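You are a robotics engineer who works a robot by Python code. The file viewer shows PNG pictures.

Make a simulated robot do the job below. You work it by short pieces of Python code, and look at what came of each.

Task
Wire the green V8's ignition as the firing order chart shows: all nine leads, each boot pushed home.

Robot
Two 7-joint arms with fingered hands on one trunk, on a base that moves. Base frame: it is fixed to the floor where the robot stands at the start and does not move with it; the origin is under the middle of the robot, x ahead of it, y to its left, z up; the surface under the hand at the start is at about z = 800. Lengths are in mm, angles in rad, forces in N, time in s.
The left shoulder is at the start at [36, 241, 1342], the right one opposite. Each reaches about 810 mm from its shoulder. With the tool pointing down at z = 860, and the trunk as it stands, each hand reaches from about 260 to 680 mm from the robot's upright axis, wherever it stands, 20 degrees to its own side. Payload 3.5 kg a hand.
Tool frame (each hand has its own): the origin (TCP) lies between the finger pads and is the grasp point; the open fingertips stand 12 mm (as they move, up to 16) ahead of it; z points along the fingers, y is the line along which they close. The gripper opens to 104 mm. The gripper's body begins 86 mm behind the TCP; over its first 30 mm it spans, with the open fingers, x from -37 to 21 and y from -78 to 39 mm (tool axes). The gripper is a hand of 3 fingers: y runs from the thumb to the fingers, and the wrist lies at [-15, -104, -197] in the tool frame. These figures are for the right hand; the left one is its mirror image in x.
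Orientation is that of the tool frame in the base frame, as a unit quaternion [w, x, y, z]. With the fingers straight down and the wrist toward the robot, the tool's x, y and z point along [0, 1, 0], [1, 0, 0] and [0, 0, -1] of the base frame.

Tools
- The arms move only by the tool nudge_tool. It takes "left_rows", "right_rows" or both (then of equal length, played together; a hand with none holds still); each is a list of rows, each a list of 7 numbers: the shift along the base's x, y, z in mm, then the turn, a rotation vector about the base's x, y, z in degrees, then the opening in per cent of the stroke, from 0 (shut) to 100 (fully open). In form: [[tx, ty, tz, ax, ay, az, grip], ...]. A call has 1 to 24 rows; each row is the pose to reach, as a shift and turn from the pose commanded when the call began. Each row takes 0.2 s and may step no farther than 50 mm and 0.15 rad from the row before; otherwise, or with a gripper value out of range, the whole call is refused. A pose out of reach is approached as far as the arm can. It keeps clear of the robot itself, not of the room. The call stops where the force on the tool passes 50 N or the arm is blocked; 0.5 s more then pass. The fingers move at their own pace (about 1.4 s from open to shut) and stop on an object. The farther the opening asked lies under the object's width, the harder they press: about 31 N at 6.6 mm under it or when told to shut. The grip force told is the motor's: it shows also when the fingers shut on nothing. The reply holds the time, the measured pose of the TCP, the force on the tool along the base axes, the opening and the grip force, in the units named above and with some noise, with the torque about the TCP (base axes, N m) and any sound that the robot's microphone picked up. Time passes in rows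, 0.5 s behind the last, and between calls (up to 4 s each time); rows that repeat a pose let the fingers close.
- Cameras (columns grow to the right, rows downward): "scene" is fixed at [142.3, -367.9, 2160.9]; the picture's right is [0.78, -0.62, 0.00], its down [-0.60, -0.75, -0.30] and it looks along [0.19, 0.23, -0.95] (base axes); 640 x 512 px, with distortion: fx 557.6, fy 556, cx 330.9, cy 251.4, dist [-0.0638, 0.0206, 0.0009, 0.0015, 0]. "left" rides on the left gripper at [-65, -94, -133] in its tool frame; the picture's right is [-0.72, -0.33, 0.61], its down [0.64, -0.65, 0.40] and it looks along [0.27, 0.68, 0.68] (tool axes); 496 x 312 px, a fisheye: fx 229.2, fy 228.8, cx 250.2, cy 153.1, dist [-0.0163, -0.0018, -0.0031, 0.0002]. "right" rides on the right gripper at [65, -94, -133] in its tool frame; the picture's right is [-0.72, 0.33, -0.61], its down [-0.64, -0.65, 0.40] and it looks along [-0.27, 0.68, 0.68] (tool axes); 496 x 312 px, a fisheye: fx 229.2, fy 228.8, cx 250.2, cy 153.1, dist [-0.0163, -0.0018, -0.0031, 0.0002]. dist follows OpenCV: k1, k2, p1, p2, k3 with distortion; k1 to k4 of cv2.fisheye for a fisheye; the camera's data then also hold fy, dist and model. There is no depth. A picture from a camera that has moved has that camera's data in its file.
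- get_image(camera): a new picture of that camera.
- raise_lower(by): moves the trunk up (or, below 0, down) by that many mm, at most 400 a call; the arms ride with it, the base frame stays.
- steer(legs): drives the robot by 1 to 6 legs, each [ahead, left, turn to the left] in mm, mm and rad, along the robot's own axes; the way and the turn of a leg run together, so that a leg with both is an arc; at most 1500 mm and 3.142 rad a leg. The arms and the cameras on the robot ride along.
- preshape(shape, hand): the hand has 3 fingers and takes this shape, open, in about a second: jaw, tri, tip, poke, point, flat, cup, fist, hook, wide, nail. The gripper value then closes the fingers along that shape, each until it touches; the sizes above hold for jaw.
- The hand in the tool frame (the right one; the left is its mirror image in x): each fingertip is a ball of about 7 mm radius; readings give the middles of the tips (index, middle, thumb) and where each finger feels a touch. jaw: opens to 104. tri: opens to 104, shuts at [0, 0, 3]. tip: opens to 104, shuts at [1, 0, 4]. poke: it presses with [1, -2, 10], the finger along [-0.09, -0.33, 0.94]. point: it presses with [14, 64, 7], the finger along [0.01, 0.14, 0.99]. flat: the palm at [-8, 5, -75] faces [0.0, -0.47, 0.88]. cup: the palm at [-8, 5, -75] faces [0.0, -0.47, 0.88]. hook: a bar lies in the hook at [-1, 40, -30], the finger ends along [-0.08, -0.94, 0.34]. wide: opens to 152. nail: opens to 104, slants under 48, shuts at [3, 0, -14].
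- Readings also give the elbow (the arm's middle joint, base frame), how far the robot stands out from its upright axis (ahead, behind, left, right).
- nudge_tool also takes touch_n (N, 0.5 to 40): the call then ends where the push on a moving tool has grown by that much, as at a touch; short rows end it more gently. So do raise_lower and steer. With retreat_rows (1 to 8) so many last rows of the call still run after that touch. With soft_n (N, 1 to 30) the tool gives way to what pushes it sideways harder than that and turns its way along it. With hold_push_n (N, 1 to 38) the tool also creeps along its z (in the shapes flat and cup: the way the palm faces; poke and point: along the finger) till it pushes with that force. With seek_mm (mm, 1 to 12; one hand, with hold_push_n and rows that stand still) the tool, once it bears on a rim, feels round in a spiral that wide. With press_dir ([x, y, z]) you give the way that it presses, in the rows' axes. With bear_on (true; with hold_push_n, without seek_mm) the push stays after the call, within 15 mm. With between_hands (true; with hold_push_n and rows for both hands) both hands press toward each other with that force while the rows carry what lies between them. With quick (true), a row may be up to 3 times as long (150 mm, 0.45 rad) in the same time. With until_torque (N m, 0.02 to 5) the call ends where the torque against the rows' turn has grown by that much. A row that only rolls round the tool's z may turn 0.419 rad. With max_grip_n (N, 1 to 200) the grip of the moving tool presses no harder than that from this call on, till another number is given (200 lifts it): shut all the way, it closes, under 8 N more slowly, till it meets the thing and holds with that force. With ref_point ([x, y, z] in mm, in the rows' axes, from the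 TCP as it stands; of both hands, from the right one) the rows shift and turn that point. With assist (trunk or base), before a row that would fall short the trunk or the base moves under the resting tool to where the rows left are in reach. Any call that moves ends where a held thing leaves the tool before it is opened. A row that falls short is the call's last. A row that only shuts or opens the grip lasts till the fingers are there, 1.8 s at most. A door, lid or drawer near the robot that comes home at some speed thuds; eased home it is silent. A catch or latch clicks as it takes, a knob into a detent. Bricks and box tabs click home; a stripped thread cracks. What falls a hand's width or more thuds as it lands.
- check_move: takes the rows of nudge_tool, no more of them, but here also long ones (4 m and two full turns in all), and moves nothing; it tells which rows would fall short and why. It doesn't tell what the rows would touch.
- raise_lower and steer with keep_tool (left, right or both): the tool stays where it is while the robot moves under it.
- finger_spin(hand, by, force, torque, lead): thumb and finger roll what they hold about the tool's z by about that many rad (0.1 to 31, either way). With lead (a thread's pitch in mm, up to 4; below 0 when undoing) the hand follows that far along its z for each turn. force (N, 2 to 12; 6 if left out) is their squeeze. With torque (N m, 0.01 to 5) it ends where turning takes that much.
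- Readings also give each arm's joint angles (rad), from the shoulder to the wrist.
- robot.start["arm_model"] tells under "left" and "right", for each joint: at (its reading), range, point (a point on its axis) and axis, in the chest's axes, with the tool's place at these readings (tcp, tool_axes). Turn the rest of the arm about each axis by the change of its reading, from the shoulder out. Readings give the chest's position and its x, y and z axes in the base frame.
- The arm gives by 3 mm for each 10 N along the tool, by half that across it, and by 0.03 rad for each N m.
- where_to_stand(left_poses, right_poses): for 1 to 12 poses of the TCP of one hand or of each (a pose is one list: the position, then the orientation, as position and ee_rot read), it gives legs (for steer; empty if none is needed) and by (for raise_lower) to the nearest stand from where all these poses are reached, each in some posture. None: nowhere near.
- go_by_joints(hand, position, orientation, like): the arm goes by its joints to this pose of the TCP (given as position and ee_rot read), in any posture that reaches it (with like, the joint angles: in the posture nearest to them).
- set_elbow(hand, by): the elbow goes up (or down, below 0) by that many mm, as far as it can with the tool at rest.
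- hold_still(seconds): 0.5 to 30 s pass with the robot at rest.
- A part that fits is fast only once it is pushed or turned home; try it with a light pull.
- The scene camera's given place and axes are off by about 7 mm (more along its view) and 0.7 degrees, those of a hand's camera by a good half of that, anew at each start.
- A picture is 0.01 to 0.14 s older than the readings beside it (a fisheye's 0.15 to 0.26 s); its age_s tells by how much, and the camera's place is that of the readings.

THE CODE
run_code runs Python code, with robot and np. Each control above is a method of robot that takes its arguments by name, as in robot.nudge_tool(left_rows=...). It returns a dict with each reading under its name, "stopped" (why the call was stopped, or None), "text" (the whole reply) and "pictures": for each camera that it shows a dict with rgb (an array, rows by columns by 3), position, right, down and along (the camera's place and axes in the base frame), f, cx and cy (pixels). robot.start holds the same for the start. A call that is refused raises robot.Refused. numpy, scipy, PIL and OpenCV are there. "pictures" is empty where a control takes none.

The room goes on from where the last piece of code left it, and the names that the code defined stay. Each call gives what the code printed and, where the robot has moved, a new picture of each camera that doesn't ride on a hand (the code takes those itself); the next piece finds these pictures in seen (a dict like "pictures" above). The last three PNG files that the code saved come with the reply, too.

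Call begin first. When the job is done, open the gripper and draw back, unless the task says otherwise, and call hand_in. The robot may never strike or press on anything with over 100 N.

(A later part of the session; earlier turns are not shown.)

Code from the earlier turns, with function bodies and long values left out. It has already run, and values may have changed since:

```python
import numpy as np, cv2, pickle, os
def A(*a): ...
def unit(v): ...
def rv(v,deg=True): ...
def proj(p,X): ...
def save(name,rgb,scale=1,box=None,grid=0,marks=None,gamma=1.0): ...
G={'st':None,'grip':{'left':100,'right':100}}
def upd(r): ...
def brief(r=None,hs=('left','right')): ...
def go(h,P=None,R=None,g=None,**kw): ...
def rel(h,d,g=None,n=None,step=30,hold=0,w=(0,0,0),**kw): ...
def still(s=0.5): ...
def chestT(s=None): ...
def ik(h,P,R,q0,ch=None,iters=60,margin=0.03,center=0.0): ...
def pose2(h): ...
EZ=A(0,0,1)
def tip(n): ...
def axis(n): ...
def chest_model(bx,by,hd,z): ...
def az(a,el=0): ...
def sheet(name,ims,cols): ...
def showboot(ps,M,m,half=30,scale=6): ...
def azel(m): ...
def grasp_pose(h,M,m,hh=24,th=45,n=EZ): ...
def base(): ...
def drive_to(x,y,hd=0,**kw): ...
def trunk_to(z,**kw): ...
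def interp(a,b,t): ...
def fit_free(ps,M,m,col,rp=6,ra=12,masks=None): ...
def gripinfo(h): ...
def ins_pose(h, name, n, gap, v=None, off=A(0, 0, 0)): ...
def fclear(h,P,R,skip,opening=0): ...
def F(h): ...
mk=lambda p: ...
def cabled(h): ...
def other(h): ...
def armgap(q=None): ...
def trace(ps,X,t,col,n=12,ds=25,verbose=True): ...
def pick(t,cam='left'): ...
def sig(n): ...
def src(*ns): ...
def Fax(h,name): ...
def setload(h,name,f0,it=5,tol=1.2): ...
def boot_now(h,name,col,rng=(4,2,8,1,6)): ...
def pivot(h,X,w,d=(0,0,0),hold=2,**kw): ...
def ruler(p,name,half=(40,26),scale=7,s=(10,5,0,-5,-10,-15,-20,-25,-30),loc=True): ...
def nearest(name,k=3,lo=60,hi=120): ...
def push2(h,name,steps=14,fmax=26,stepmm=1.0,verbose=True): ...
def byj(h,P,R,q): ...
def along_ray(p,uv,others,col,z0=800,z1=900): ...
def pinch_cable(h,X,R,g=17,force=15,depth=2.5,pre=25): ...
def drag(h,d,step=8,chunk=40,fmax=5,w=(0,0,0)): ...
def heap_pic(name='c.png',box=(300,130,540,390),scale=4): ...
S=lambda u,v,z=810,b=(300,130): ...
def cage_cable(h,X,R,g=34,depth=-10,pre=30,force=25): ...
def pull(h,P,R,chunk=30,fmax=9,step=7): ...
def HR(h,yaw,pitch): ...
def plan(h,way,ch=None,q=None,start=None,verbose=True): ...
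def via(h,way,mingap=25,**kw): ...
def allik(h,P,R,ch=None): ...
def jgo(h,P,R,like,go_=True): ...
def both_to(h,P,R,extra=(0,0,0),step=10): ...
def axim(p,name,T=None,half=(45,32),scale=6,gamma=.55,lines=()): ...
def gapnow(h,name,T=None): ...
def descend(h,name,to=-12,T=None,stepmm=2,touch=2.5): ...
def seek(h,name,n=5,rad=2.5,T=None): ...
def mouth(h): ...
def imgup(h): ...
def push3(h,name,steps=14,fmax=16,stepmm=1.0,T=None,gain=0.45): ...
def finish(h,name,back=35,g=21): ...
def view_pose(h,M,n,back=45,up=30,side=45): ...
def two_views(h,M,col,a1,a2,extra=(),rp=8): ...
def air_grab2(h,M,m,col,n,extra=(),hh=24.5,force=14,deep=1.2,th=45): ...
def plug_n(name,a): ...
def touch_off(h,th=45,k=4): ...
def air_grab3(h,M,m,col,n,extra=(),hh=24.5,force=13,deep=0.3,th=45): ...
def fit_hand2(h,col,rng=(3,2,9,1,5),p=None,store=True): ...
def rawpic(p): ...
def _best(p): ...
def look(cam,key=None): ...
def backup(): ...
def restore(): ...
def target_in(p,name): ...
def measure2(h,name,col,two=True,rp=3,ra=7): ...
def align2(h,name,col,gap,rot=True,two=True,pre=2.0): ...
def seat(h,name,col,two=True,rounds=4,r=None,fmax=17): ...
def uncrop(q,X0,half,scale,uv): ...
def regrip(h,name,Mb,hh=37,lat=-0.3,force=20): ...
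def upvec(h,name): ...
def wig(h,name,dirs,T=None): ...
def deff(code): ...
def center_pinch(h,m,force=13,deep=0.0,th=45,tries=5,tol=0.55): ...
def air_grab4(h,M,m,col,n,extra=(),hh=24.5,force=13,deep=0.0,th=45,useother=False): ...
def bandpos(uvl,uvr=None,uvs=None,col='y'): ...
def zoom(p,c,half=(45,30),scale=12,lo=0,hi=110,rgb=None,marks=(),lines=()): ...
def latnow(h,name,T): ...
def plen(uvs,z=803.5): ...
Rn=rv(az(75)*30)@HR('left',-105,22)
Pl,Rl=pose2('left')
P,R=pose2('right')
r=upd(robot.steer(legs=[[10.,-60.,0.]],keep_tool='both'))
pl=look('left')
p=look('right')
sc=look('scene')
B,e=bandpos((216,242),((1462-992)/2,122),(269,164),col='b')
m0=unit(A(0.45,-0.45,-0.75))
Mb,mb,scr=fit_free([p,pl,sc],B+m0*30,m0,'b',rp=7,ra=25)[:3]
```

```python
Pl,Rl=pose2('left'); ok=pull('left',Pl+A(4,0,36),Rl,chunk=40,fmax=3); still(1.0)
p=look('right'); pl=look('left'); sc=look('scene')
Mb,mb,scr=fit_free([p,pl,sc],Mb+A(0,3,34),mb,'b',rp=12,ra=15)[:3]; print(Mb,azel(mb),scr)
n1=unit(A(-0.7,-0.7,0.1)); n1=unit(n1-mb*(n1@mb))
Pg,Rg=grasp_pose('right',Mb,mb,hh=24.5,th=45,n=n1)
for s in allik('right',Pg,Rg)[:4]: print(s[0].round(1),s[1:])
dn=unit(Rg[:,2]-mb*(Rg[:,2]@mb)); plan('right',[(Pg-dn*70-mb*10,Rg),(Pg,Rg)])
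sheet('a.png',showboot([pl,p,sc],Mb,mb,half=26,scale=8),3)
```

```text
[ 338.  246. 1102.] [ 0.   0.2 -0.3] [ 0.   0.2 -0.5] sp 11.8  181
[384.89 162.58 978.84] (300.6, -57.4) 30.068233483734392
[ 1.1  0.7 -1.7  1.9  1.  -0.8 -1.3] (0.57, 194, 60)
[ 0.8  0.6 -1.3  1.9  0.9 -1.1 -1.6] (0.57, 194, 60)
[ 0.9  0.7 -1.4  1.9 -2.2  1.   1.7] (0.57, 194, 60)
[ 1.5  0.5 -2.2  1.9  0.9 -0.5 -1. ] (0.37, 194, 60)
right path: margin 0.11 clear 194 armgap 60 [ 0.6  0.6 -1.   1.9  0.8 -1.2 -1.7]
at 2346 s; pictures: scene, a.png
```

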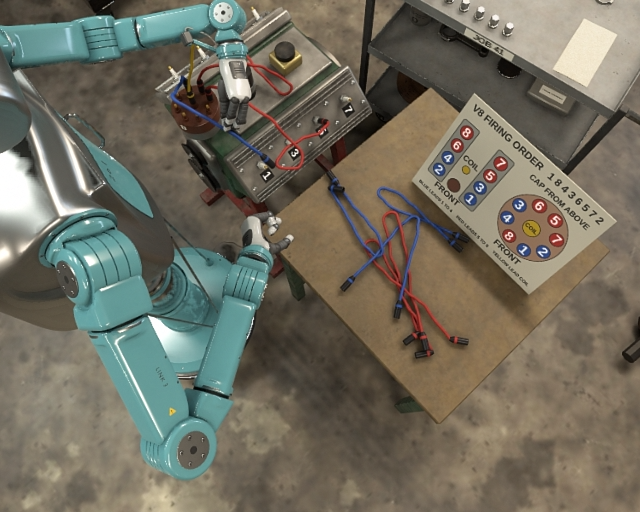

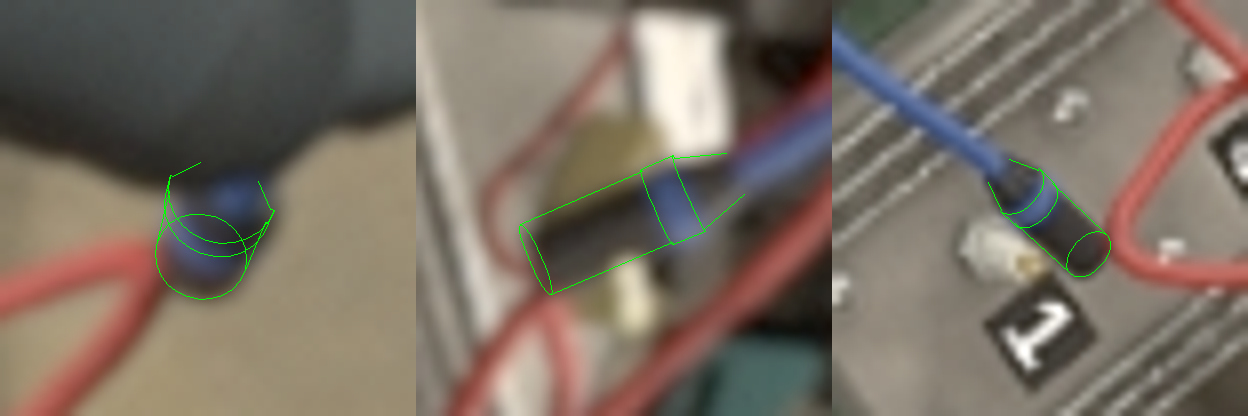

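```python
v0=A(24.5,-0.5,45,-0.8,0)
Pi,Ri=ins_pose('right','p3',plug_n('p3',28),25,v=A(24.5,-0.5,35,-0.8,0))
Pm=A(385,175,930); Rm=interp((Pg,Rg),(Pi,Ri),0.55)[1]
Pn=A(420,200,895)
for z in (1400,1330):
  for bx in (-25,20):
    ch=chest_model(bx,240,0,z)
    for q0 in ((0.8,0.6,-1.3,1.9,0.9,-1.1,-1.6),(0.9,0.7,-1.4,1.9,-2.2,1.,1.7)):
        q,e1,e2=ik('right',Pg,Rg,A(*q0),ch,iters=80,center=0.1); print(z,bx,q.round(1),end=' ')
        plan('right',[(Pm,Rm),(Pn,Ri),(Pi,Ri),(Pi-axis('p3')*43,Ri)],ch=ch,q=q,start=(Pg,Rg))
```

```text
1400 -25 [ 0.8  0.6 -1.3  1.9  0.9 -1.  -1.6] right path: margin 0.25 clear 61 armgap 66 [ 0.6 -0.1 -0.   0.3  1.9 -0.7 -2.5]
1400 -25 [ 0.9  0.6 -1.4  1.9 -2.2  1.   1.6] right path: margin 0.25 clear 61 armgap 66 [ 0.6 -0.1 -0.4  0.3 -0.8  0.7  0.6]
1400 20 [ 0.7  0.7 -1.3  2.1  0.8 -1.1 -1.4] right path: margin 0.34 clear 61 armgap 92 [ 0.3 -0.1 -0.2  0.8  1.9 -0.6 -2.2]
1400 20 [ 0.7  0.7 -1.3  2.1 -2.4  1.1  1.7] right path: margin 0.44 clear 61 armgap 92 [ 0.3  0.  -0.5  0.8 -0.9  0.5  0.8]
1330 -25 [ 1.   0.7 -1.3  2.1  1.  -1.2 -1.4] right path: margin 0.44 clear 61 armgap 48 [ 0.8  0.4 -1.5  1.1  1.2  0.3 -0.3]
1330 -25 [ 1.   0.7 -1.4  2.1 -2.1  1.1  1.7] right path: margin 0.44 clear 61 armgap 48 [ 0.4  0.2 -0.6  1.1 -1.3  0.4  1.4]
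1330 20 [ 0.9  0.7 -1.3  2.3  0.9 -1.2 -1.3] right path: margin 0.28 clear 61 armgap 72 [ 0.5  0.4 -1.2  1.3  1.1  0.2 -0.5]
1330 20 [ 0.9  0.7 -1.3  2.3 -2.2  1.2  1.8] right path: margin 0.28 clear 61 armgap 72 [ 0.2  0.2 -0.6  1.3 -1.5  0.3  1.5]
at 2346 s; pictures: none, as the robot has not moved
```

```python
Pp=Pg-dn*65-mb*5
jgo('right',Pp,Rg,(0.7,0.7,-1.3,2.0,0.8,-1.1,-1.5)); still(0.7); p1=look('right')
Mb,mb,scr=fit_free([p1,p,sc],Mb,mb,'b',rp=5,ra=8)[:3]; print(Mb,azel(mb),scr)
print(air_grab4('right',Mb,mb,'b',n1,extra=[p1,p],th=43)); print(F('left'),F('right')); cabled('left')
```

```text
right joint path clear 240 armgap 119 tcp box [ 296.   -6. 1015.] [ 328.  137. 1064.]
[0.693, 0.84, -1.251, 2.169, 0.86, -1.047, -1.52]
[384.35 161.75 979.74] (298.7, -57.0) 30.03175378024261
right path: margin 0.44 clear 220 armgap 82 [ 0.8  0.7 -1.3  2.1  0.9 -1.1 -1.5]
boot [386.5 163.4 979.4] (299.6, -56.7) score 22.5 in tool [24.1 -3.4 42.2  0.1 -0.5]
4 right w 10.9 gf 3.8 tips [[0.3, 12.2, 4.4], [-8.9, -3.6, -52.3], [-0.3, -15.3, 3.6]] touch [[0.6, 6.8, 4.0], None, [0.4, -8.9, 3.4]]
  touch offset 0.04
8 right w 8.4 gf 7.7 tips [[0.3, 12.5, 5.4], [-8.9, -2.8, -57.5], [0.2, -14.0, 3.2]] touch [[1.2, 7.7, 4.0], None, [0.2, -8.2, 4.0]]
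13 right w 8.7 gf 13.0 tips [[1.5, 11.4, 3.9], [-9.2, -1.8, -58.0], [0.2, -14.0, 3.2]] touch [[1.5, 8.1, 3.9], None, [0.3, -8.4, 3.9]]
  full: offset 0.14 gf 12.5
right hold [25.7 -0.6 43.4 -1.  -2.2] gf 12.5
True
[-0.31  0.13 -0.72] [-0.11 -0.27  0.55]
left tip spread 11.6 gf 14.5
at 2360 s; pictures: scene, a.png
```

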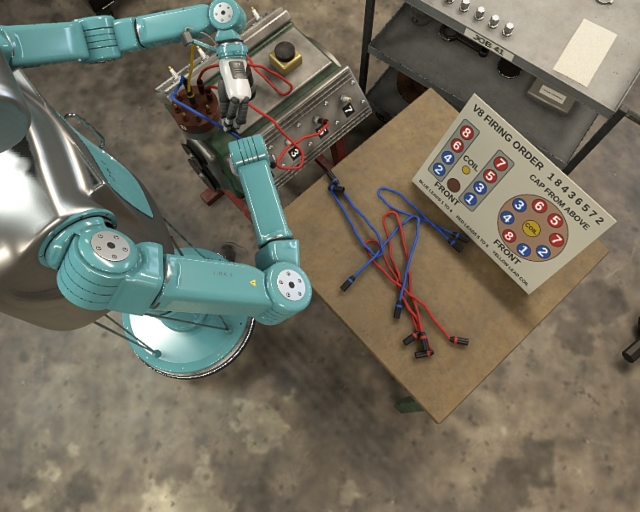

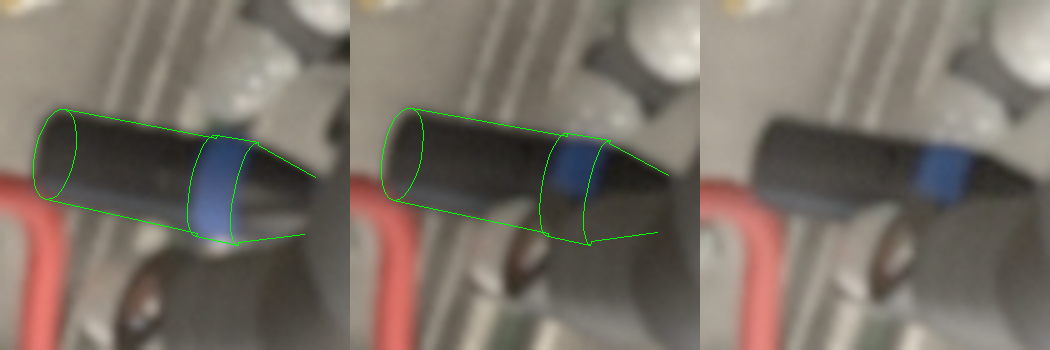

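```python
rel('right',(0,0,0),g=0,hold=1,max_grip_n=11)
rel('left',(0,0,0),g=60,hold=4,max_grip_n=200)
Pl,Rl=pose2('left'); r=rel('left',unit(-Rl[:,2]+0.5*EZ)*70,n=6,touch_n=4); print(r['stopped'],F('left'),F('right'))
deff('''
def cam_opts(h,T,Cs,uvs=((370,200),(350,250),(390,140)),ch=None,qo=None,avoid=(),q0=None,top=4):
    sx=1 if h=='right' else -1; ch=ch or chestT(); q0=A(*G['st'][h+'_joint angles']) if q0 is None else q0
    c_t=A(65*sx,-94,-133); rt=A(-0.72,0.33*sx,-0.61*sx); dn=A(-0.64*sx,-0.65,0.40); al=A(-0.27*sx,0.68,0.68); out=[]
    for C in Cs:
      C=A(*C); d=unit(T-C)
      for uv in uvs:
        u=(uv[0] if h=='left' else 500-uv[0])-250.2; v=uv[1]-153.1; th=np.hypot(u,v)/229; dt=unit(al*np.cos(th)+(rt*u+dn*v)/np.hypot(u,v)*np.sin(th))
        a=unit(np.cross(dt,EZ)); Bt=np.array([dt,a,np.cross(dt,a)]).T; b=unit(np.cross(d,A(1,0.1,0)))
        for ro in range(0,360,20):
            b2=rv(d*ro)@b; R=np.array([d,b2,np.cross(d,b2)]).T@Bt.T; P=C-R@c_t
            if R[2,2]>0.15: continue
            q,e1,e2=ik(h,P,R,q0,ch,iters=35,center=0.1)
            if e1>2: continue
            mg=float(jmargin(h,q).min()); cl=min(clear(h,q,ch).values())
            qq={h:q}
            if qo is not None: qq[other(h)]=qo
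            ga=armgap(qq)[0]
            av=min([np.linalg.norm(P+R@A(0,yy,zz)-A(*x)) for x in avoid for yy,zz in ((0,0),(0,-50),(-20,-110),(-90,-190))]+[999])
            if mg>0.2 and cl>55 and ga>55 and av>55 and P[2]>900: out.append((min(mg,0.6)*100+min(cl,90)*0.5+min(ga,100)*0.5+min(av,100)*0.6-np.abs(q-q0).sum()*5,P,R,q,(C.round().tolist(),uv,round(mg,2),cl,ga,round(av))))
    out.sort(key=lambda o:-o[0])
    for o in out[:top]: print(o[1].round(),o[3].round(1),o[4])
    return out
''')
ch=chest_model(15,240,0,1340)
qo,_,_=ik('right',Pi,Ri,A(0.5,0.4,-1.2,1.3,1.1,0.2,-0.5),ch,iters=60,center=0.1)
AV=[(450,170,950),(490,195,945),(530,195,925),(590,205,885),(442,276,1030),(420,330,1035),(450,460,1150),(400,445,1100),(490,450,1060),(430,300,1100),(470,200,1000)]
opts=cam_opts('left',tip('p3'),[(560,330,1030),(530,340,1050),(590,300,1030),(600,330,1060)],ch=ch,qo=qo,avoid=AV)
```

```text
None [0.  0.1 0.9] [0.7 0.5 0.4]
at 2366 s; pictures: scene
```

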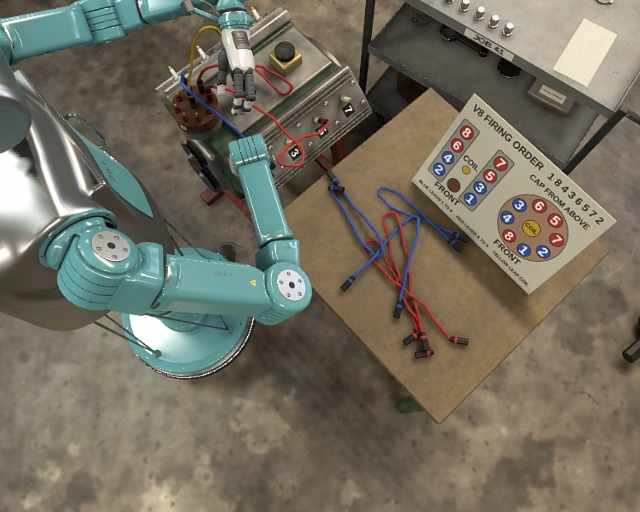

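```python
import time
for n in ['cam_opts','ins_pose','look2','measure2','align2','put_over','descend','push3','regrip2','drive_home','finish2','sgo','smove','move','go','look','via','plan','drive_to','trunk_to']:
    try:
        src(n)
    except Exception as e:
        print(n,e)
print(pose2('right'),pose2('left'),base())
```

```text
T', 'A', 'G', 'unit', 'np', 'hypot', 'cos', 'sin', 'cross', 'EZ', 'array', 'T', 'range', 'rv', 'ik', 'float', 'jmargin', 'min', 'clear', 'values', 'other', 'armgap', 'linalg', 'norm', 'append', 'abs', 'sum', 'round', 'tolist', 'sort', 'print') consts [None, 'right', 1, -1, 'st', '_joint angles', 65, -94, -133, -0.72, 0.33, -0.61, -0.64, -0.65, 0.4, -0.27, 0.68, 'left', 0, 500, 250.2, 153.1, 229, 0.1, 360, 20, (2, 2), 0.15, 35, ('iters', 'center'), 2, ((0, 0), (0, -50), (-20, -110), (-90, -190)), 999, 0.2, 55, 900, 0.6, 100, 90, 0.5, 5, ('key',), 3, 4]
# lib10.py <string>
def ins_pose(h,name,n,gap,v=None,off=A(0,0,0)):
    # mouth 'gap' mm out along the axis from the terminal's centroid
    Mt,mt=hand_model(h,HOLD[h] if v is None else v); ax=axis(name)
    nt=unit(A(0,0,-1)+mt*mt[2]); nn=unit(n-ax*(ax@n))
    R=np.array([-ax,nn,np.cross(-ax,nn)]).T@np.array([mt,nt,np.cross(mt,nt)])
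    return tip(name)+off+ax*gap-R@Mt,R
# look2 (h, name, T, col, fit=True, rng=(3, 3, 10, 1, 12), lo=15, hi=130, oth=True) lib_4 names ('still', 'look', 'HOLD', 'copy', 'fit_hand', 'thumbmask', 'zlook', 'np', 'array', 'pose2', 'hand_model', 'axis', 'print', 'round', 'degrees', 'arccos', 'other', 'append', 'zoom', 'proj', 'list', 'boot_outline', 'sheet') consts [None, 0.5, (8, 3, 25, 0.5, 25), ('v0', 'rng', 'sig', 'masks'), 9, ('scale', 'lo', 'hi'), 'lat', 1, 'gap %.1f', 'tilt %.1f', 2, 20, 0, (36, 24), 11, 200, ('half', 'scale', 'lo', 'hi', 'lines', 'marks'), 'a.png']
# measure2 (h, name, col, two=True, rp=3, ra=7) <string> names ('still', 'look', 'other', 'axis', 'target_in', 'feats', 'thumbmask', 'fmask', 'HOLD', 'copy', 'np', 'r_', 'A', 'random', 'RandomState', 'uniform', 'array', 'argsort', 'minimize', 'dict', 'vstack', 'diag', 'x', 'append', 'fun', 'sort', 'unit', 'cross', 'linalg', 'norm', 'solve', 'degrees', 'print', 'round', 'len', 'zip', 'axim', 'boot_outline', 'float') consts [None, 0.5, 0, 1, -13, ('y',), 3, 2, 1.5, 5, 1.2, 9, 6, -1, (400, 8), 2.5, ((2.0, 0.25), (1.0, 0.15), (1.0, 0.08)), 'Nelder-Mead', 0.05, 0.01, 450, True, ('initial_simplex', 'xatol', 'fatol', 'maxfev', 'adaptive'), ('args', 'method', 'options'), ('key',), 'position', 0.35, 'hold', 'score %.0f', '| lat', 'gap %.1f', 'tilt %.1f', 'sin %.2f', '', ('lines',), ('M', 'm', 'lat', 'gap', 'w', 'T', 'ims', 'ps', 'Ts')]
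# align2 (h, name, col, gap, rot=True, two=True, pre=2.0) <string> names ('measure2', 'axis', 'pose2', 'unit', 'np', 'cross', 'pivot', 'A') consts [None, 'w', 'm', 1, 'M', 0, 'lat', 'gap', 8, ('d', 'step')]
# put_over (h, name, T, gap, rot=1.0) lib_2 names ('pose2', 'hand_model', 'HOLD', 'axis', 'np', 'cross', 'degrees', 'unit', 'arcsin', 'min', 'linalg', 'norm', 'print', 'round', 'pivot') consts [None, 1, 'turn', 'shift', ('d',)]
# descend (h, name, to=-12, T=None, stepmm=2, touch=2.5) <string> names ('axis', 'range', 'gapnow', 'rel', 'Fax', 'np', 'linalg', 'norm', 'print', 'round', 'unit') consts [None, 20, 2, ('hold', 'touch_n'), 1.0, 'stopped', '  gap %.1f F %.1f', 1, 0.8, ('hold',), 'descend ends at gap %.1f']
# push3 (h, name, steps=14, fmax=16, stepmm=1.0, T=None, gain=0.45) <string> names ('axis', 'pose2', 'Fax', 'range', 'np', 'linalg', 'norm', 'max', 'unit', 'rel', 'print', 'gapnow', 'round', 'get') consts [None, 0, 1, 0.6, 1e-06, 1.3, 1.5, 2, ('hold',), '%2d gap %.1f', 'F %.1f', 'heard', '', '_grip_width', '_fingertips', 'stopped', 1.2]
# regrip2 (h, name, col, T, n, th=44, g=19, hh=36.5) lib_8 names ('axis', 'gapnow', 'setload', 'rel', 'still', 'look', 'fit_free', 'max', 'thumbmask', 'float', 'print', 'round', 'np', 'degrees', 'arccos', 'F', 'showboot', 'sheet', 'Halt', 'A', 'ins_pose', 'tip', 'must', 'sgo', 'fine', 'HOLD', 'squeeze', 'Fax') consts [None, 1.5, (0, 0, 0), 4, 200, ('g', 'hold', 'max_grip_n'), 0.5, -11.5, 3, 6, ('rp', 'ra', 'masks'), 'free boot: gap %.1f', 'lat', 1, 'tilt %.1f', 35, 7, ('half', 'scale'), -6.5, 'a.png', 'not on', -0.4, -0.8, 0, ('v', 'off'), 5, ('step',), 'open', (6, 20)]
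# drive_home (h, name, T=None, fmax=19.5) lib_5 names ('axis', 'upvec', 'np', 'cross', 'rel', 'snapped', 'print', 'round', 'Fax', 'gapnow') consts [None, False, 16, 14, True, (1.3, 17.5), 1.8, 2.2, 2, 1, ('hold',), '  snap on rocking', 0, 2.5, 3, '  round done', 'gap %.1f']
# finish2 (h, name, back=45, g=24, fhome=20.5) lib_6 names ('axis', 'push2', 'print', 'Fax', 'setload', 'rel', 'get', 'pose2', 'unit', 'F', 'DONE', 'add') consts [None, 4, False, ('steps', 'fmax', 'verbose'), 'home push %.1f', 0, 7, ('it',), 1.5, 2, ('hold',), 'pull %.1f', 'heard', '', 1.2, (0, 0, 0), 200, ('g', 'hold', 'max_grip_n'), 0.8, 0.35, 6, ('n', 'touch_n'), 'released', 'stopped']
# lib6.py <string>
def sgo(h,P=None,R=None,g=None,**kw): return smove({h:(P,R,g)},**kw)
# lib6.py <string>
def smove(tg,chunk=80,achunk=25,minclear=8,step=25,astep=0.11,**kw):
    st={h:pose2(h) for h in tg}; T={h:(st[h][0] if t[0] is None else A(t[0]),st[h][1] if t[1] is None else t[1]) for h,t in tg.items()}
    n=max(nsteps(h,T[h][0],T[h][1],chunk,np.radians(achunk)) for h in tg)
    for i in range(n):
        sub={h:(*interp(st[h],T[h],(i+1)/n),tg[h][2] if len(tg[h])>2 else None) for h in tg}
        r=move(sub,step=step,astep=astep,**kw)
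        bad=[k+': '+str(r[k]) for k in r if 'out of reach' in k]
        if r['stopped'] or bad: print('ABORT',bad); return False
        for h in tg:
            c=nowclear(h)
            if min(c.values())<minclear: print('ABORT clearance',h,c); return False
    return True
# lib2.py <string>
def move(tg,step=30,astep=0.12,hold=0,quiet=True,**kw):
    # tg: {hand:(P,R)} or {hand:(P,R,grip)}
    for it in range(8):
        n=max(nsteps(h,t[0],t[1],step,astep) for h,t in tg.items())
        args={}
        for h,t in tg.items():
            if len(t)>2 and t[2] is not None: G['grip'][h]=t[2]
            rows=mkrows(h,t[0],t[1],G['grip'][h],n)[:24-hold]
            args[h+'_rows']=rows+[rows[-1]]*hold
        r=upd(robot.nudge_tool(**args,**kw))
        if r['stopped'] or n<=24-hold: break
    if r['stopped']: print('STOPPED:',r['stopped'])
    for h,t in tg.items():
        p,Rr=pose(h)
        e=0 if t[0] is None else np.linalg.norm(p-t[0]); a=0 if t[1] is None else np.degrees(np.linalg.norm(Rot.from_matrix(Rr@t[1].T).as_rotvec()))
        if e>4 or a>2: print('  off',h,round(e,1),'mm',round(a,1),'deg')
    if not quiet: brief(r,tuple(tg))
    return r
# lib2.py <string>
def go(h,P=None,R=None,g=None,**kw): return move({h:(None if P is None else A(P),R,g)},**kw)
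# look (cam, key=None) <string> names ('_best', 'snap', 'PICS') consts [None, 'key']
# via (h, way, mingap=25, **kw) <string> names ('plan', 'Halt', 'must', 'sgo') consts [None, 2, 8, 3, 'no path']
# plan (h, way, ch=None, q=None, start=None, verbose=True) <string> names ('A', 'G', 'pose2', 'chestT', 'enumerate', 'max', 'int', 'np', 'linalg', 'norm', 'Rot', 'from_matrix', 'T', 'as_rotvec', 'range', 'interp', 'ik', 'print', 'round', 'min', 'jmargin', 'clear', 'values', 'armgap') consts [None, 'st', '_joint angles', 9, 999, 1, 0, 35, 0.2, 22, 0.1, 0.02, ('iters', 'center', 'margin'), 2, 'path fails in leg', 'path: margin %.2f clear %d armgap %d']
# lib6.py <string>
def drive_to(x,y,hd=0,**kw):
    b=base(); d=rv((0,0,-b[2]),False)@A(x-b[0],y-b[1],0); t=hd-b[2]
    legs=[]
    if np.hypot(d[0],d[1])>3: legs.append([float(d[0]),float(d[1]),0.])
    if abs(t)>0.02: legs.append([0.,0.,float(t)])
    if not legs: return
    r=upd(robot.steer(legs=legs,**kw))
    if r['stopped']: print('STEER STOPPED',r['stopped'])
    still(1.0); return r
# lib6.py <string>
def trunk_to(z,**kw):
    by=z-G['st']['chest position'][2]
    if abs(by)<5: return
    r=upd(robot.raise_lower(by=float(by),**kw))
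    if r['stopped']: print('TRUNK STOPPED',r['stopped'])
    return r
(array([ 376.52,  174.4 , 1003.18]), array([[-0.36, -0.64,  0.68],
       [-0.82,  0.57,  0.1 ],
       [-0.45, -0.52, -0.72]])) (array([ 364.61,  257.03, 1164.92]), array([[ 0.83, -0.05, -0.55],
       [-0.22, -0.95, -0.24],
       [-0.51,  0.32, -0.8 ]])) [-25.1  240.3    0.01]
at 2366 s; pictures: none, as the robot has not moved
```

```python
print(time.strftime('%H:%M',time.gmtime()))
import inspect
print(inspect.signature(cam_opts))
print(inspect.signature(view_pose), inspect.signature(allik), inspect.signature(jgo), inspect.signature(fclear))
sc=look('scene'); pl=look('left'); p=look('right')
save('a.png',sc); save('b.png',pl); save('c.png',p)
print(Pg,Pm,Pn,Pi)
print(Cs, AV)
```

```text
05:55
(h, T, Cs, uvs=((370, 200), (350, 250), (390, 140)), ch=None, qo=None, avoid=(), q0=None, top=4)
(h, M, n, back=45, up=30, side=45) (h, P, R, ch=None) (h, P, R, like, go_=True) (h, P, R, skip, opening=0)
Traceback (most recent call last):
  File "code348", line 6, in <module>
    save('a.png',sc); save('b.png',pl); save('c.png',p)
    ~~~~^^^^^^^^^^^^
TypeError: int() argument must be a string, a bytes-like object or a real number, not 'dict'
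at 2366 s; pictures: none, as the robot has not moved
```

```python
mk=proj(sc,np.array([tip('p3'),tip('p1'),tip('p5'),tip('p7'),tip('c3')]))
save('a.png',sc['rgb'],scale=3,box=(170,60,470,300),marks=mk,gamma=0.8); save('b.png',pl['rgb'],scale=2,gamma=0.8); save('c.png',p['rgb'],scale=2,gamma=0.8)
```

```text
at 2366 s; pictures: a.png, b.png, c.png
```

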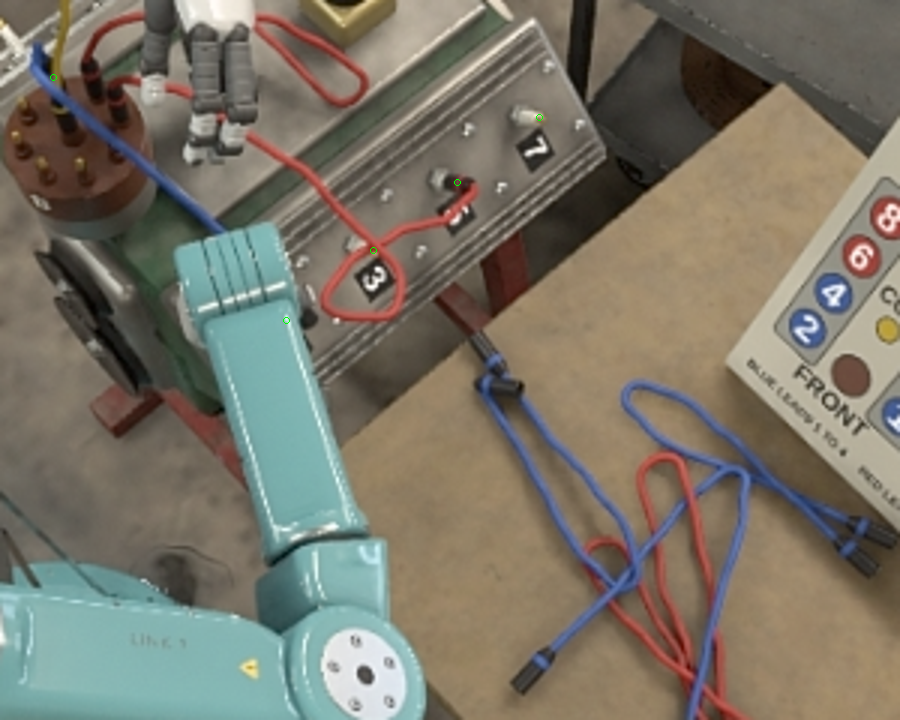

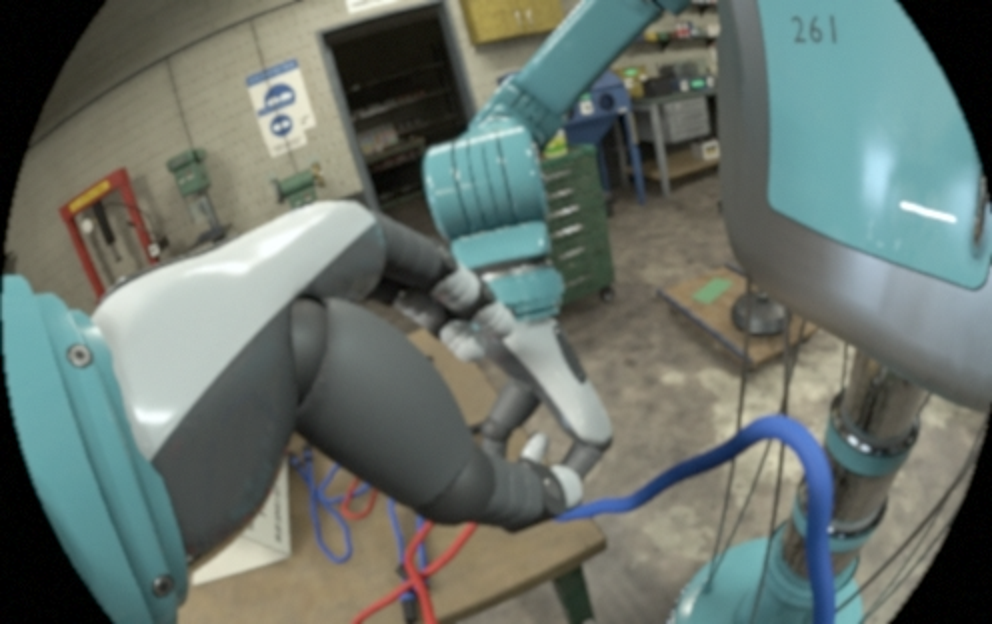

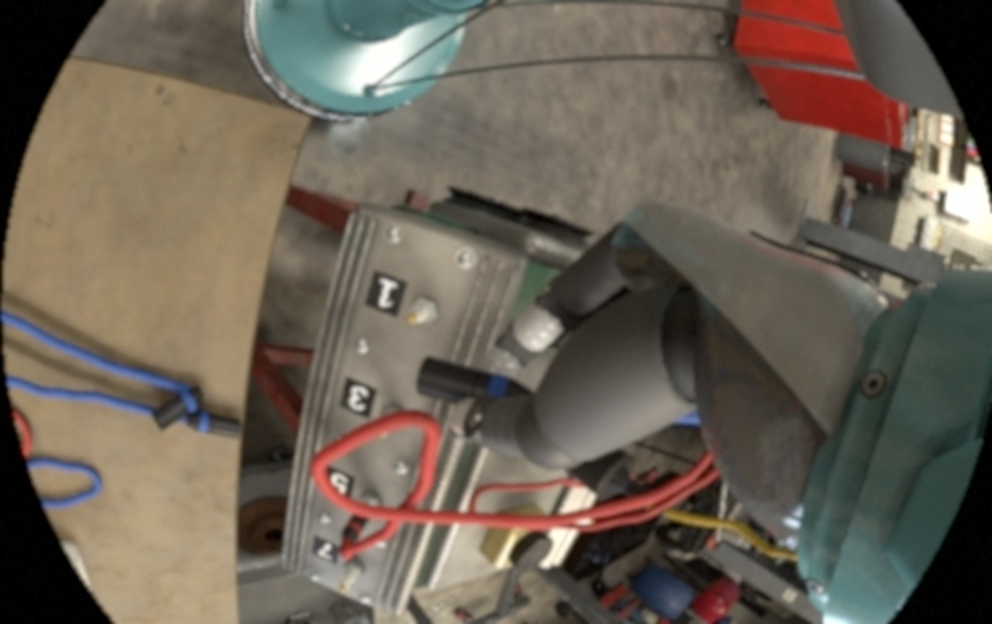

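```python
qr=A(G['st']['right_joint angles']); ql=A(G['st']['left_joint angles'])
for bx,z in [(-25,1400),(15,1335),(15,1380)]:
    ch=chest_model(bx,240,0,z)
    P0,R0=pose2('right')
    q,e,er=ik('right',P0,R0,qr,ch=ch)
    print(bx,z,q.round(2),round(e,1))
    r=plan('right',[(Pm,Rm),(Pn,Ri),(Pi,Ri),ins_pose('right','p3',plug_n('p3',28),-18)],ch=ch,q=q)
    print(r)
ch=chest_model(15,240,0,1335)
q,e,er=ik('right',Pi,Ri,qr,ch=ch,iters=150); print(q.round(2),e)
T3=tip('p3')
Cs=[T3+A(dx,dy,dz) for dx in (-60,0,60,120,180) for dy in (60,120,180) for dz in (120,170,220)]
o=cam_opts('left',T3,Cs,ch=ch,qo=q,avoid=[],top=8)
```

```text
-25 1400 [ 0.79  0.59 -1.27  1.92  0.9  -1.14 -1.52] 0.1
right path: margin 0.21 clear 62 armgap 108 [ 0.4 -0.2  0.   0.6  1.9 -0.6 -2.6]
(array([ 0.38, -0.19,  0.05,  0.57,  1.92, -0.6 , -2.58]), np.float64(0.2081945985629478), 62, 108)
15 1335 [ 0.85  0.64 -1.22  2.22  0.9  -1.33 -1.33] 0.0
right path: margin 0.32 clear 62 armgap 107 [ 0.3  0.3 -0.9  1.3  1.2  0.1 -1. ]
(array([ 0.29,  0.3 , -0.89,  1.32,  1.23,  0.09, -1.01]), np.float64(0.3214123086906109), 62, 107)
15 1380 [ 0.77  0.64 -1.27  2.12  0.83 -1.22 -1.39] 0.0
right path: margin 0.44 clear 62 armgap 121 [ 0.5  0.3 -1.3  1.   1.2  0.4 -0.7]
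(array([ 0.48,  0.29, -1.27,  1.03,  1.16,  0.38, -0.66]), np.float64(0.43704635358767785), 62, 121)
[ 0.28  0.39 -0.74  1.42  1.72 -0.22 -1.43] 0.007151142913879437
[599. 298. 939.] [ 1.   0.2 -0.9  0.8  1.2 -1.  -0.8] ([495.0, 358.0, 1066.0], (390, 140), 0.58, 101, 122, 999)
[590. 329. 922.] [ 1.   0.2 -0.9  0.9  1.2 -1.  -0.4] ([495.0, 358.0, 1066.0], (390, 140), 0.64, 86, 147, 999)
[ 489.  265. 1000.] [ 0.7  0.3 -0.7  1.3  1.7 -1.3 -1.5] ([435.0, 418.0, 1066.0], (350, 250), 0.73, 82, 98, 999)
[569. 312. 963.] [ 0.8  0.4 -0.9  1.4  0.9 -0.9 -0.4] ([435.0, 358.0, 1066.0], (390, 140), 0.81, 91, 112, 999)
[579. 281. 933.] [ 1.   0.1 -0.8  0.7  1.4 -1.  -0.8] ([495.0, 358.0, 1066.0], (370, 200), 0.54, 89, 122, 999)
[527. 287. 996.] [ 0.7  0.4 -0.7  1.4  1.5 -1.1 -1.3] ([435.0, 418.0, 1066.0], (370, 200), 0.79, 82, 110, 999)
[435. 261. 989.] [ 0.8  0.4 -0.9  1.5  1.6 -1.4 -1.8] ([435.0, 418.0, 1066.0], (350, 250), 0.64, 82, 99, 999)
[563. 322. 994.] [ 0.7  0.5 -0.7  1.5  1.3 -0.9 -1. ] ([435.0, 418.0, 1066.0], (390, 140), 0.87, 82, 132, 999)
at 2366 s; pictures: none, as the robot has not moved
```

```python
drive_to(15,240,0,keep_tool='both'); trunk_to(1375,keep_tool='both')
print(base(),pose2('right')[0],pose2('left')[0],F('right'))
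via('right',[(Pm+A(-10,-10,25),Rm)],step=10,astep=0.07)
still(0.6); p=look('right'); print(F('right'),gripinfo('right'))
save('c.png',p['rgb'],scale=2,gamma=0.8)
```

```text
[  9.7  241.4    0.02] [ 377.04  174.12 1002.76] [ 363.79  256.16 1164.95] [-0.1 -1.   0.1]
right path: margin 0.42 clear 170 armgap 110 [ 0.3  0.8 -1.   2.   1.  -0.4 -1.1]
right w 7.3 gf 10.7 tips [[-0.1, 12.0, 5.3], [-9.2, -1.8, -58.0], [-0.7, -13.2, 3.7]] touch [[-0.3, 8.3, 4.5], None, [0.0, -7.6, 3.8]]
[-0.13  0.28  0.  ] None
at 2376 s; pictures: scene, c.png
```

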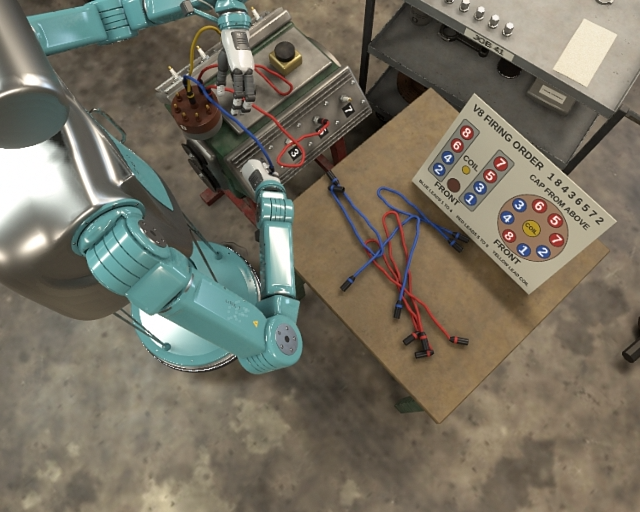

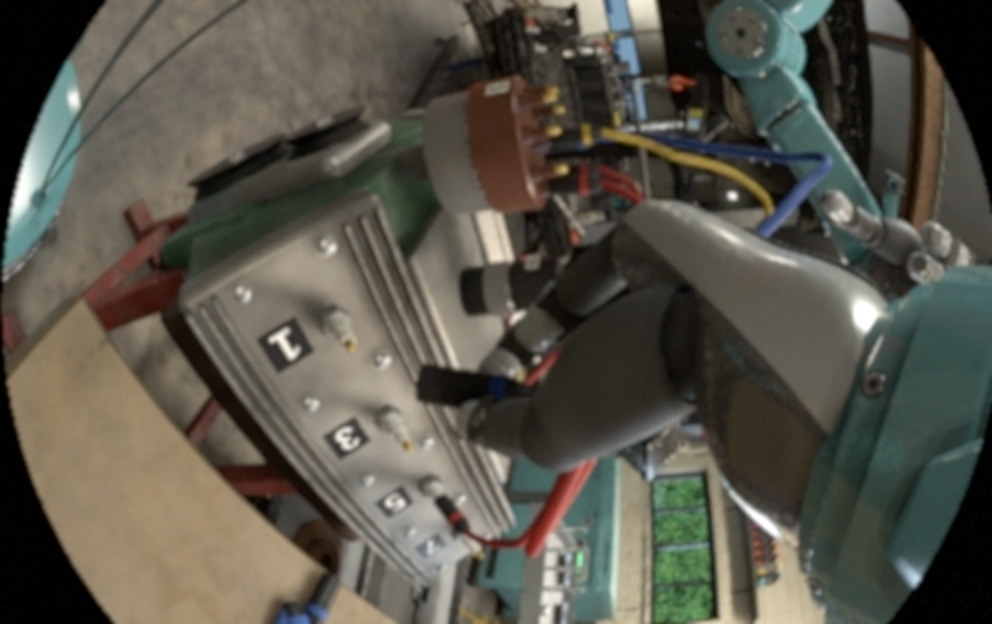

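```python
via('right',[(A(385,180,915),rv((0,0,0))@Ri)],step=8,astep=0.06)
still(0.6); p=look('right'); print(F('right'),gripinfo('right'))
save('c.png',p['rgb'],scale=2,gamma=0.8)
pl=look('left'); sc=look('scene')
save('a.png',sc['rgb'],scale=4,box=(170,60,390,240),gamma=0.8)
```

```text
right path: margin 0.61 clear 135 armgap 179 [ 0.1  0.7 -1.   1.7  1.2  0.1 -0.9]
right w 7.0 gf 11.3 tips [[1.5, 12.2, 4.8], [-9.2, -1.8, -58.0], [-1.4, -13.2, 2.8]] touch [[-0.6, 8.1, 4.0], None, [-1.7, -8.3, 4.1]]
[-0.24  0.2   0.03] None
at 2383 s; pictures: scene, c.png, a.png
```

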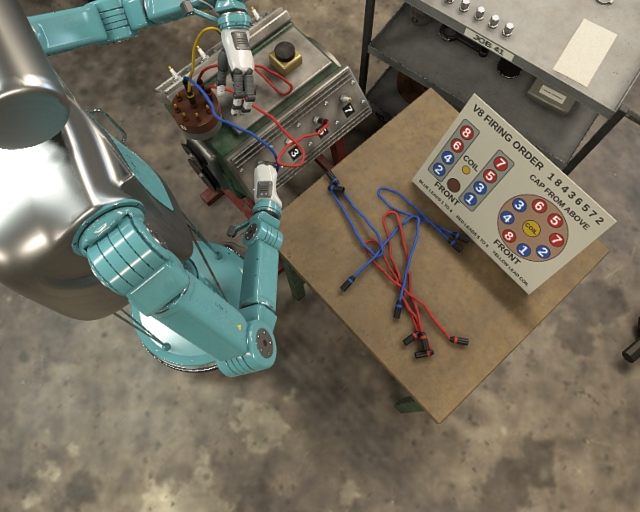

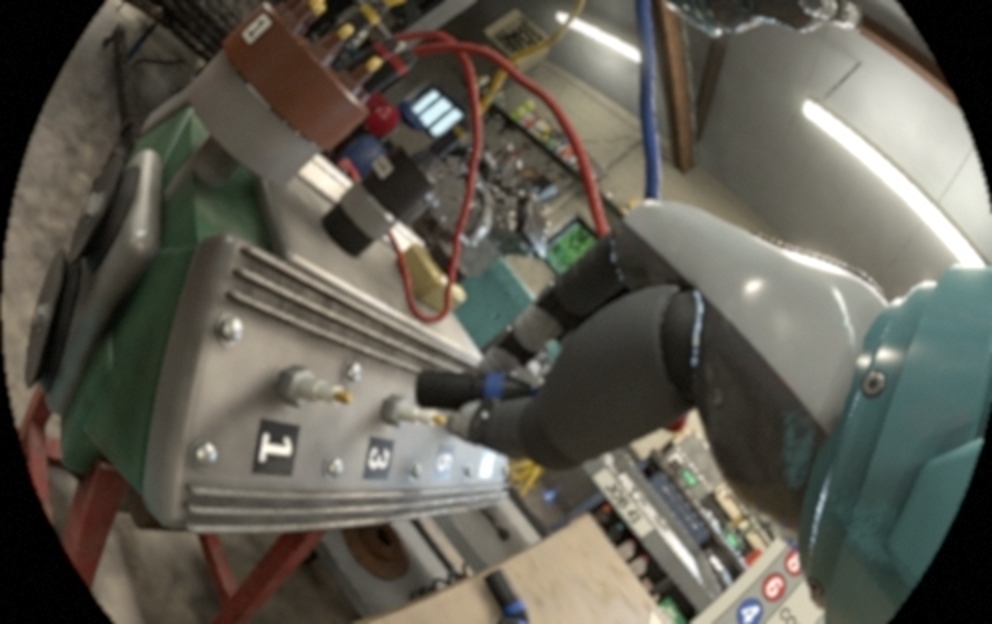

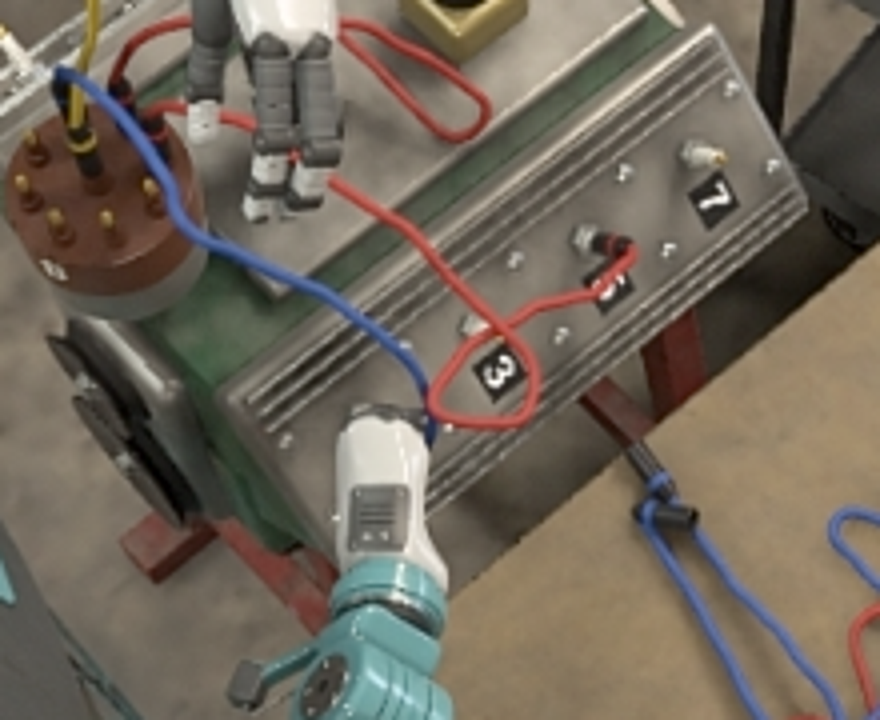

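```python
n3=plug_n('p3',28)
P,R=ins_pose('right','p3',n3,24)
print(P, fclear('right',P,R,'p3'))
go('right',A(440,192,895),R,step=8,touch_n=5)
go('right',P,R,step=6,touch_n=5)
still(0.6); p=look('right'); print(F('right'),gripinfo('right'))
save('c.png',p['rgb'],scale=2,gamma=0.8)
sc=look('scene')
save('a.png',sc['rgb'],scale=4,box=(170,60,390,240),gamma=0.8)
r=measure2('right','p3','b',two=False)
sheet('b.png',r['ims'],1)
```

```text
[495.85 203.14 884.96] (73.6, 'p1')
right w 7.0 gf 10.9 tips [[1.5, 12.2, 4.8], [-8.8, -3.1, -59.6], [-3.6, -13.4, 3.3]] touch [[-0.3, 8.6, 4.3], None, [-1.9, -7.6, 4.2]]
[-1.16  0.63  0.09] None
hold [ 26.4  -1.2  39.4  -1.6 -10.8] score 32 | lat [-2.5 -4.  -3.8] gap 24.3 tilt 9.6 [(2, True)]  [0. 0. 0.]
at 2397 s; pictures: scene, c.png, a.png, b.png
```

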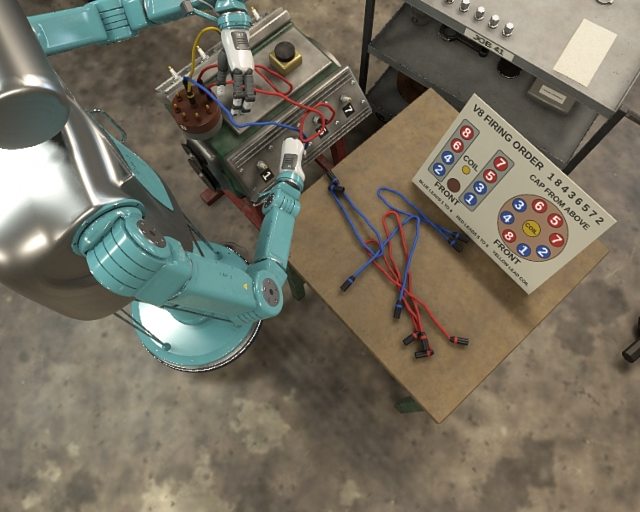

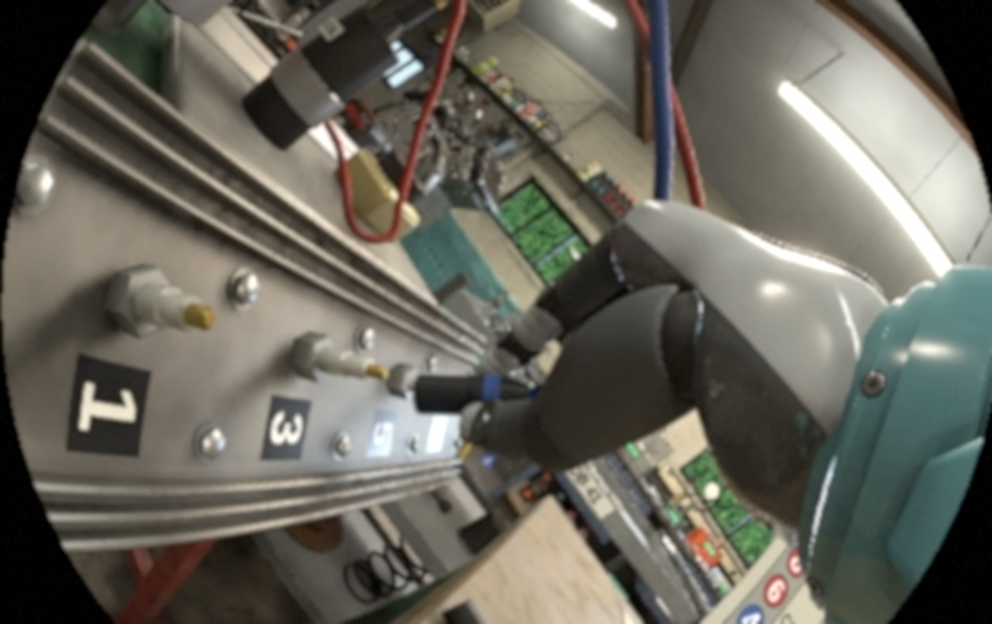

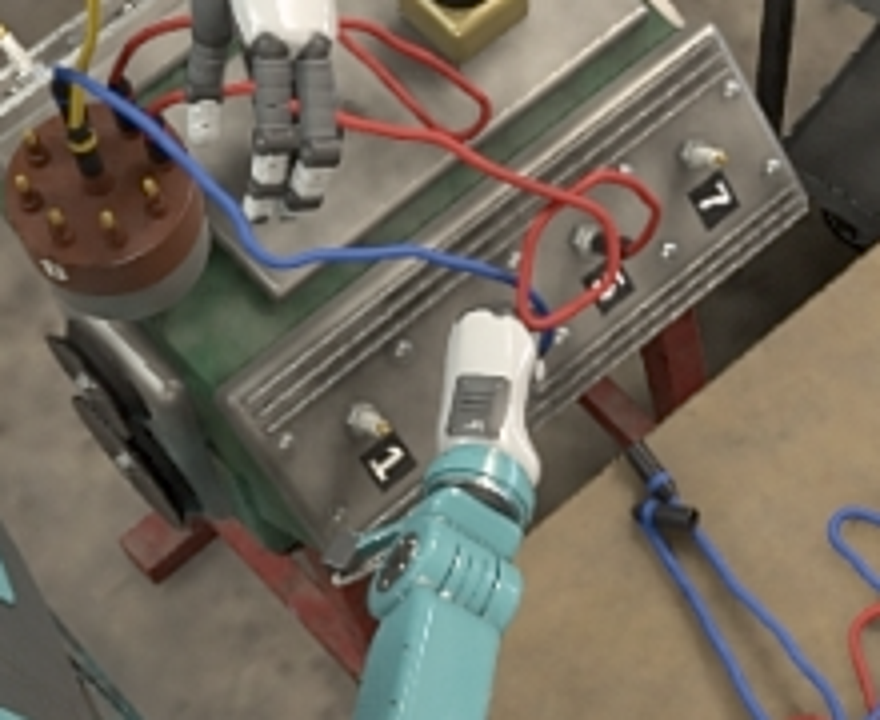

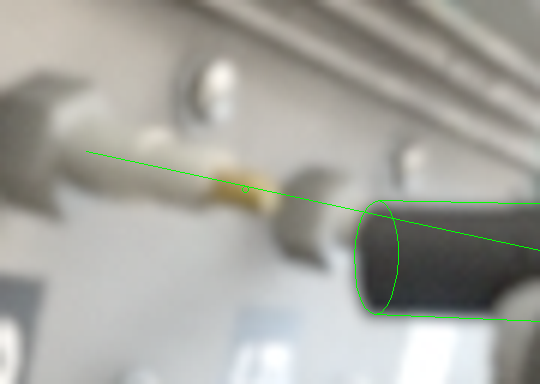

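```python
def seg_pts(pts,n=5):
    out=[]
    for a,b in zip(pts[:-1],pts[1:]):
        out+= [A(a)+(A(b)-A(a))*t for t in np.linspace(0,1,n)]
    return out
AV=seg_pts([(378,422,1010),(430,400,1040),(520,300,1010),(560,230,980),(520,170,950)])+seg_pts([(351,477,1010),(340,440,1090),(360,320,1050),(460,230,970)])+seg_pts([(338,436,1020),(380,450,1120),(450,460,1150),(480,500,1050)])+seg_pts([(378,450,1010),(470,430,1025),(600,370,900)])
q=A(G['st']['right_joint angles'])
Cs=[T3+A(dx,dy,dz) for dx in (-30,30,90,150) for dy in (40,100,160) for dz in (200,250,300)]
o=cam_opts('left',T3+A(0,-20,20),Cs,ch=chestT(),qo=q,avoid=AV,top=8)
```

```text
[ 504.  239. 1085.] [ 0.9  0.3 -0.9  1.5  1.4 -1.2 -1.9] ([465.0, 398.0, 1146.0], (390, 140), 0.74, 151, 139, 97)
[ 468.  235. 1083.] [ 0.8  0.4 -0.9  1.6  1.5 -1.3 -2.2] ([465.0, 398.0, 1146.0], (390, 140), 0.74, 151, 141, 101)
[ 506.  192. 1059.] [ 1.   0.2 -1.   1.4  1.3 -1.2 -1.7] ([465.0, 338.0, 1146.0], (390, 140), 0.6, 175, 104, 100)
[ 470.  187. 1057.] [ 1.   0.2 -1.1  1.5  1.3 -1.2 -2. ] ([465.0, 338.0, 1146.0], (390, 140), 0.64, 175, 104, 98)
[ 503.  236. 1085.] [ 1.   0.2 -0.9  1.2  1.6 -1.5 -2.4] ([525.0, 398.0, 1146.0], (390, 140), 0.55, 154, 144, 99)
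[ 537.  253. 1079.] [ 0.9  0.3 -0.8  1.4  1.4 -1.1 -1.6] ([465.0, 398.0, 1146.0], (390, 140), 0.72, 151, 144, 82)
[ 490.  246. 1063.] [ 0.9  0.3 -0.9  1.3  1.6 -1.4 -1.7] ([465.0, 398.0, 1146.0], (370, 200), 0.66, 151, 133, 81)
[ 538.  236. 1081.] [ 1.   0.2 -0.8  1.   1.6 -1.4 -2.1] ([525.0, 398.0, 1146.0], (390, 140), 0.57, 154, 145, 90)
at 2397 s; pictures: none, as the robot has not moved
```

```python
print([type(x) for x in o[2]], len(o[2]))
oo=o[2]
Pv=[x for x in oo if isinstance(x,np.ndarray) and x.shape==(3,)][0]; Rv=[x for x in oo if isinstance(x,np.ndarray) and x.shape==(3,3)][0]
print(Pv,Rv.round(2))
via('left',[(A(450,210,1140),Rv),(Pv+A(15,0,5),Rv)],step=15)
still(0.6); pl=look('left'); save('c.png',pl['rgb'],scale=2,gamma=0.8,marks=proj(pl,np.array([T3])))
r=measure2('right','p3','b',two=True)
sheet('b.png',r['ims'],2)
```

```text
[<class 'numpy.float64'>, <class 'numpy.ndarray'>, <class 'numpy.ndarray'>, <class 'numpy.ndarray'>, <class 'tuple'>] 5
[ 505.63  191.56 1059.32] [[ 0.49 -0.68  0.55]
 [-0.65 -0.7  -0.29]
 [ 0.58 -0.21 -0.79]]
left path: margin 0.45 clear 178 armgap 108 [ 1.1  0.2 -1.2  1.3  1.5 -1.1 -1.8]
STOPPED: stopped in row 4 (right hand): the held thing left the tool; the commanded pose is now the measured one
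  off left 3.4 mm 2.4 deg
ABORT []
Traceback (most recent call last):
  File "code357", line 5, in <module>
    via('left',[(A(450,210,1140),Rv),(Pv+A(15,0,5),Rv)],step=15)
    ~~~^^^^^^^^^^^^^^^^^^^^^^^^^^^^^^^^^^^^^^^^^^^^^^^^^^^^^^^^^
  File "code65", line 5, in must
    if ok is False or (isinstance(ok,dict) and ok.get('stopped')): raise Halt('stopped')
                                                                   ^^^^^^^^^^^^^^^^^^^^^
Halt: stopped
at 2406 s; pictures: scene
```

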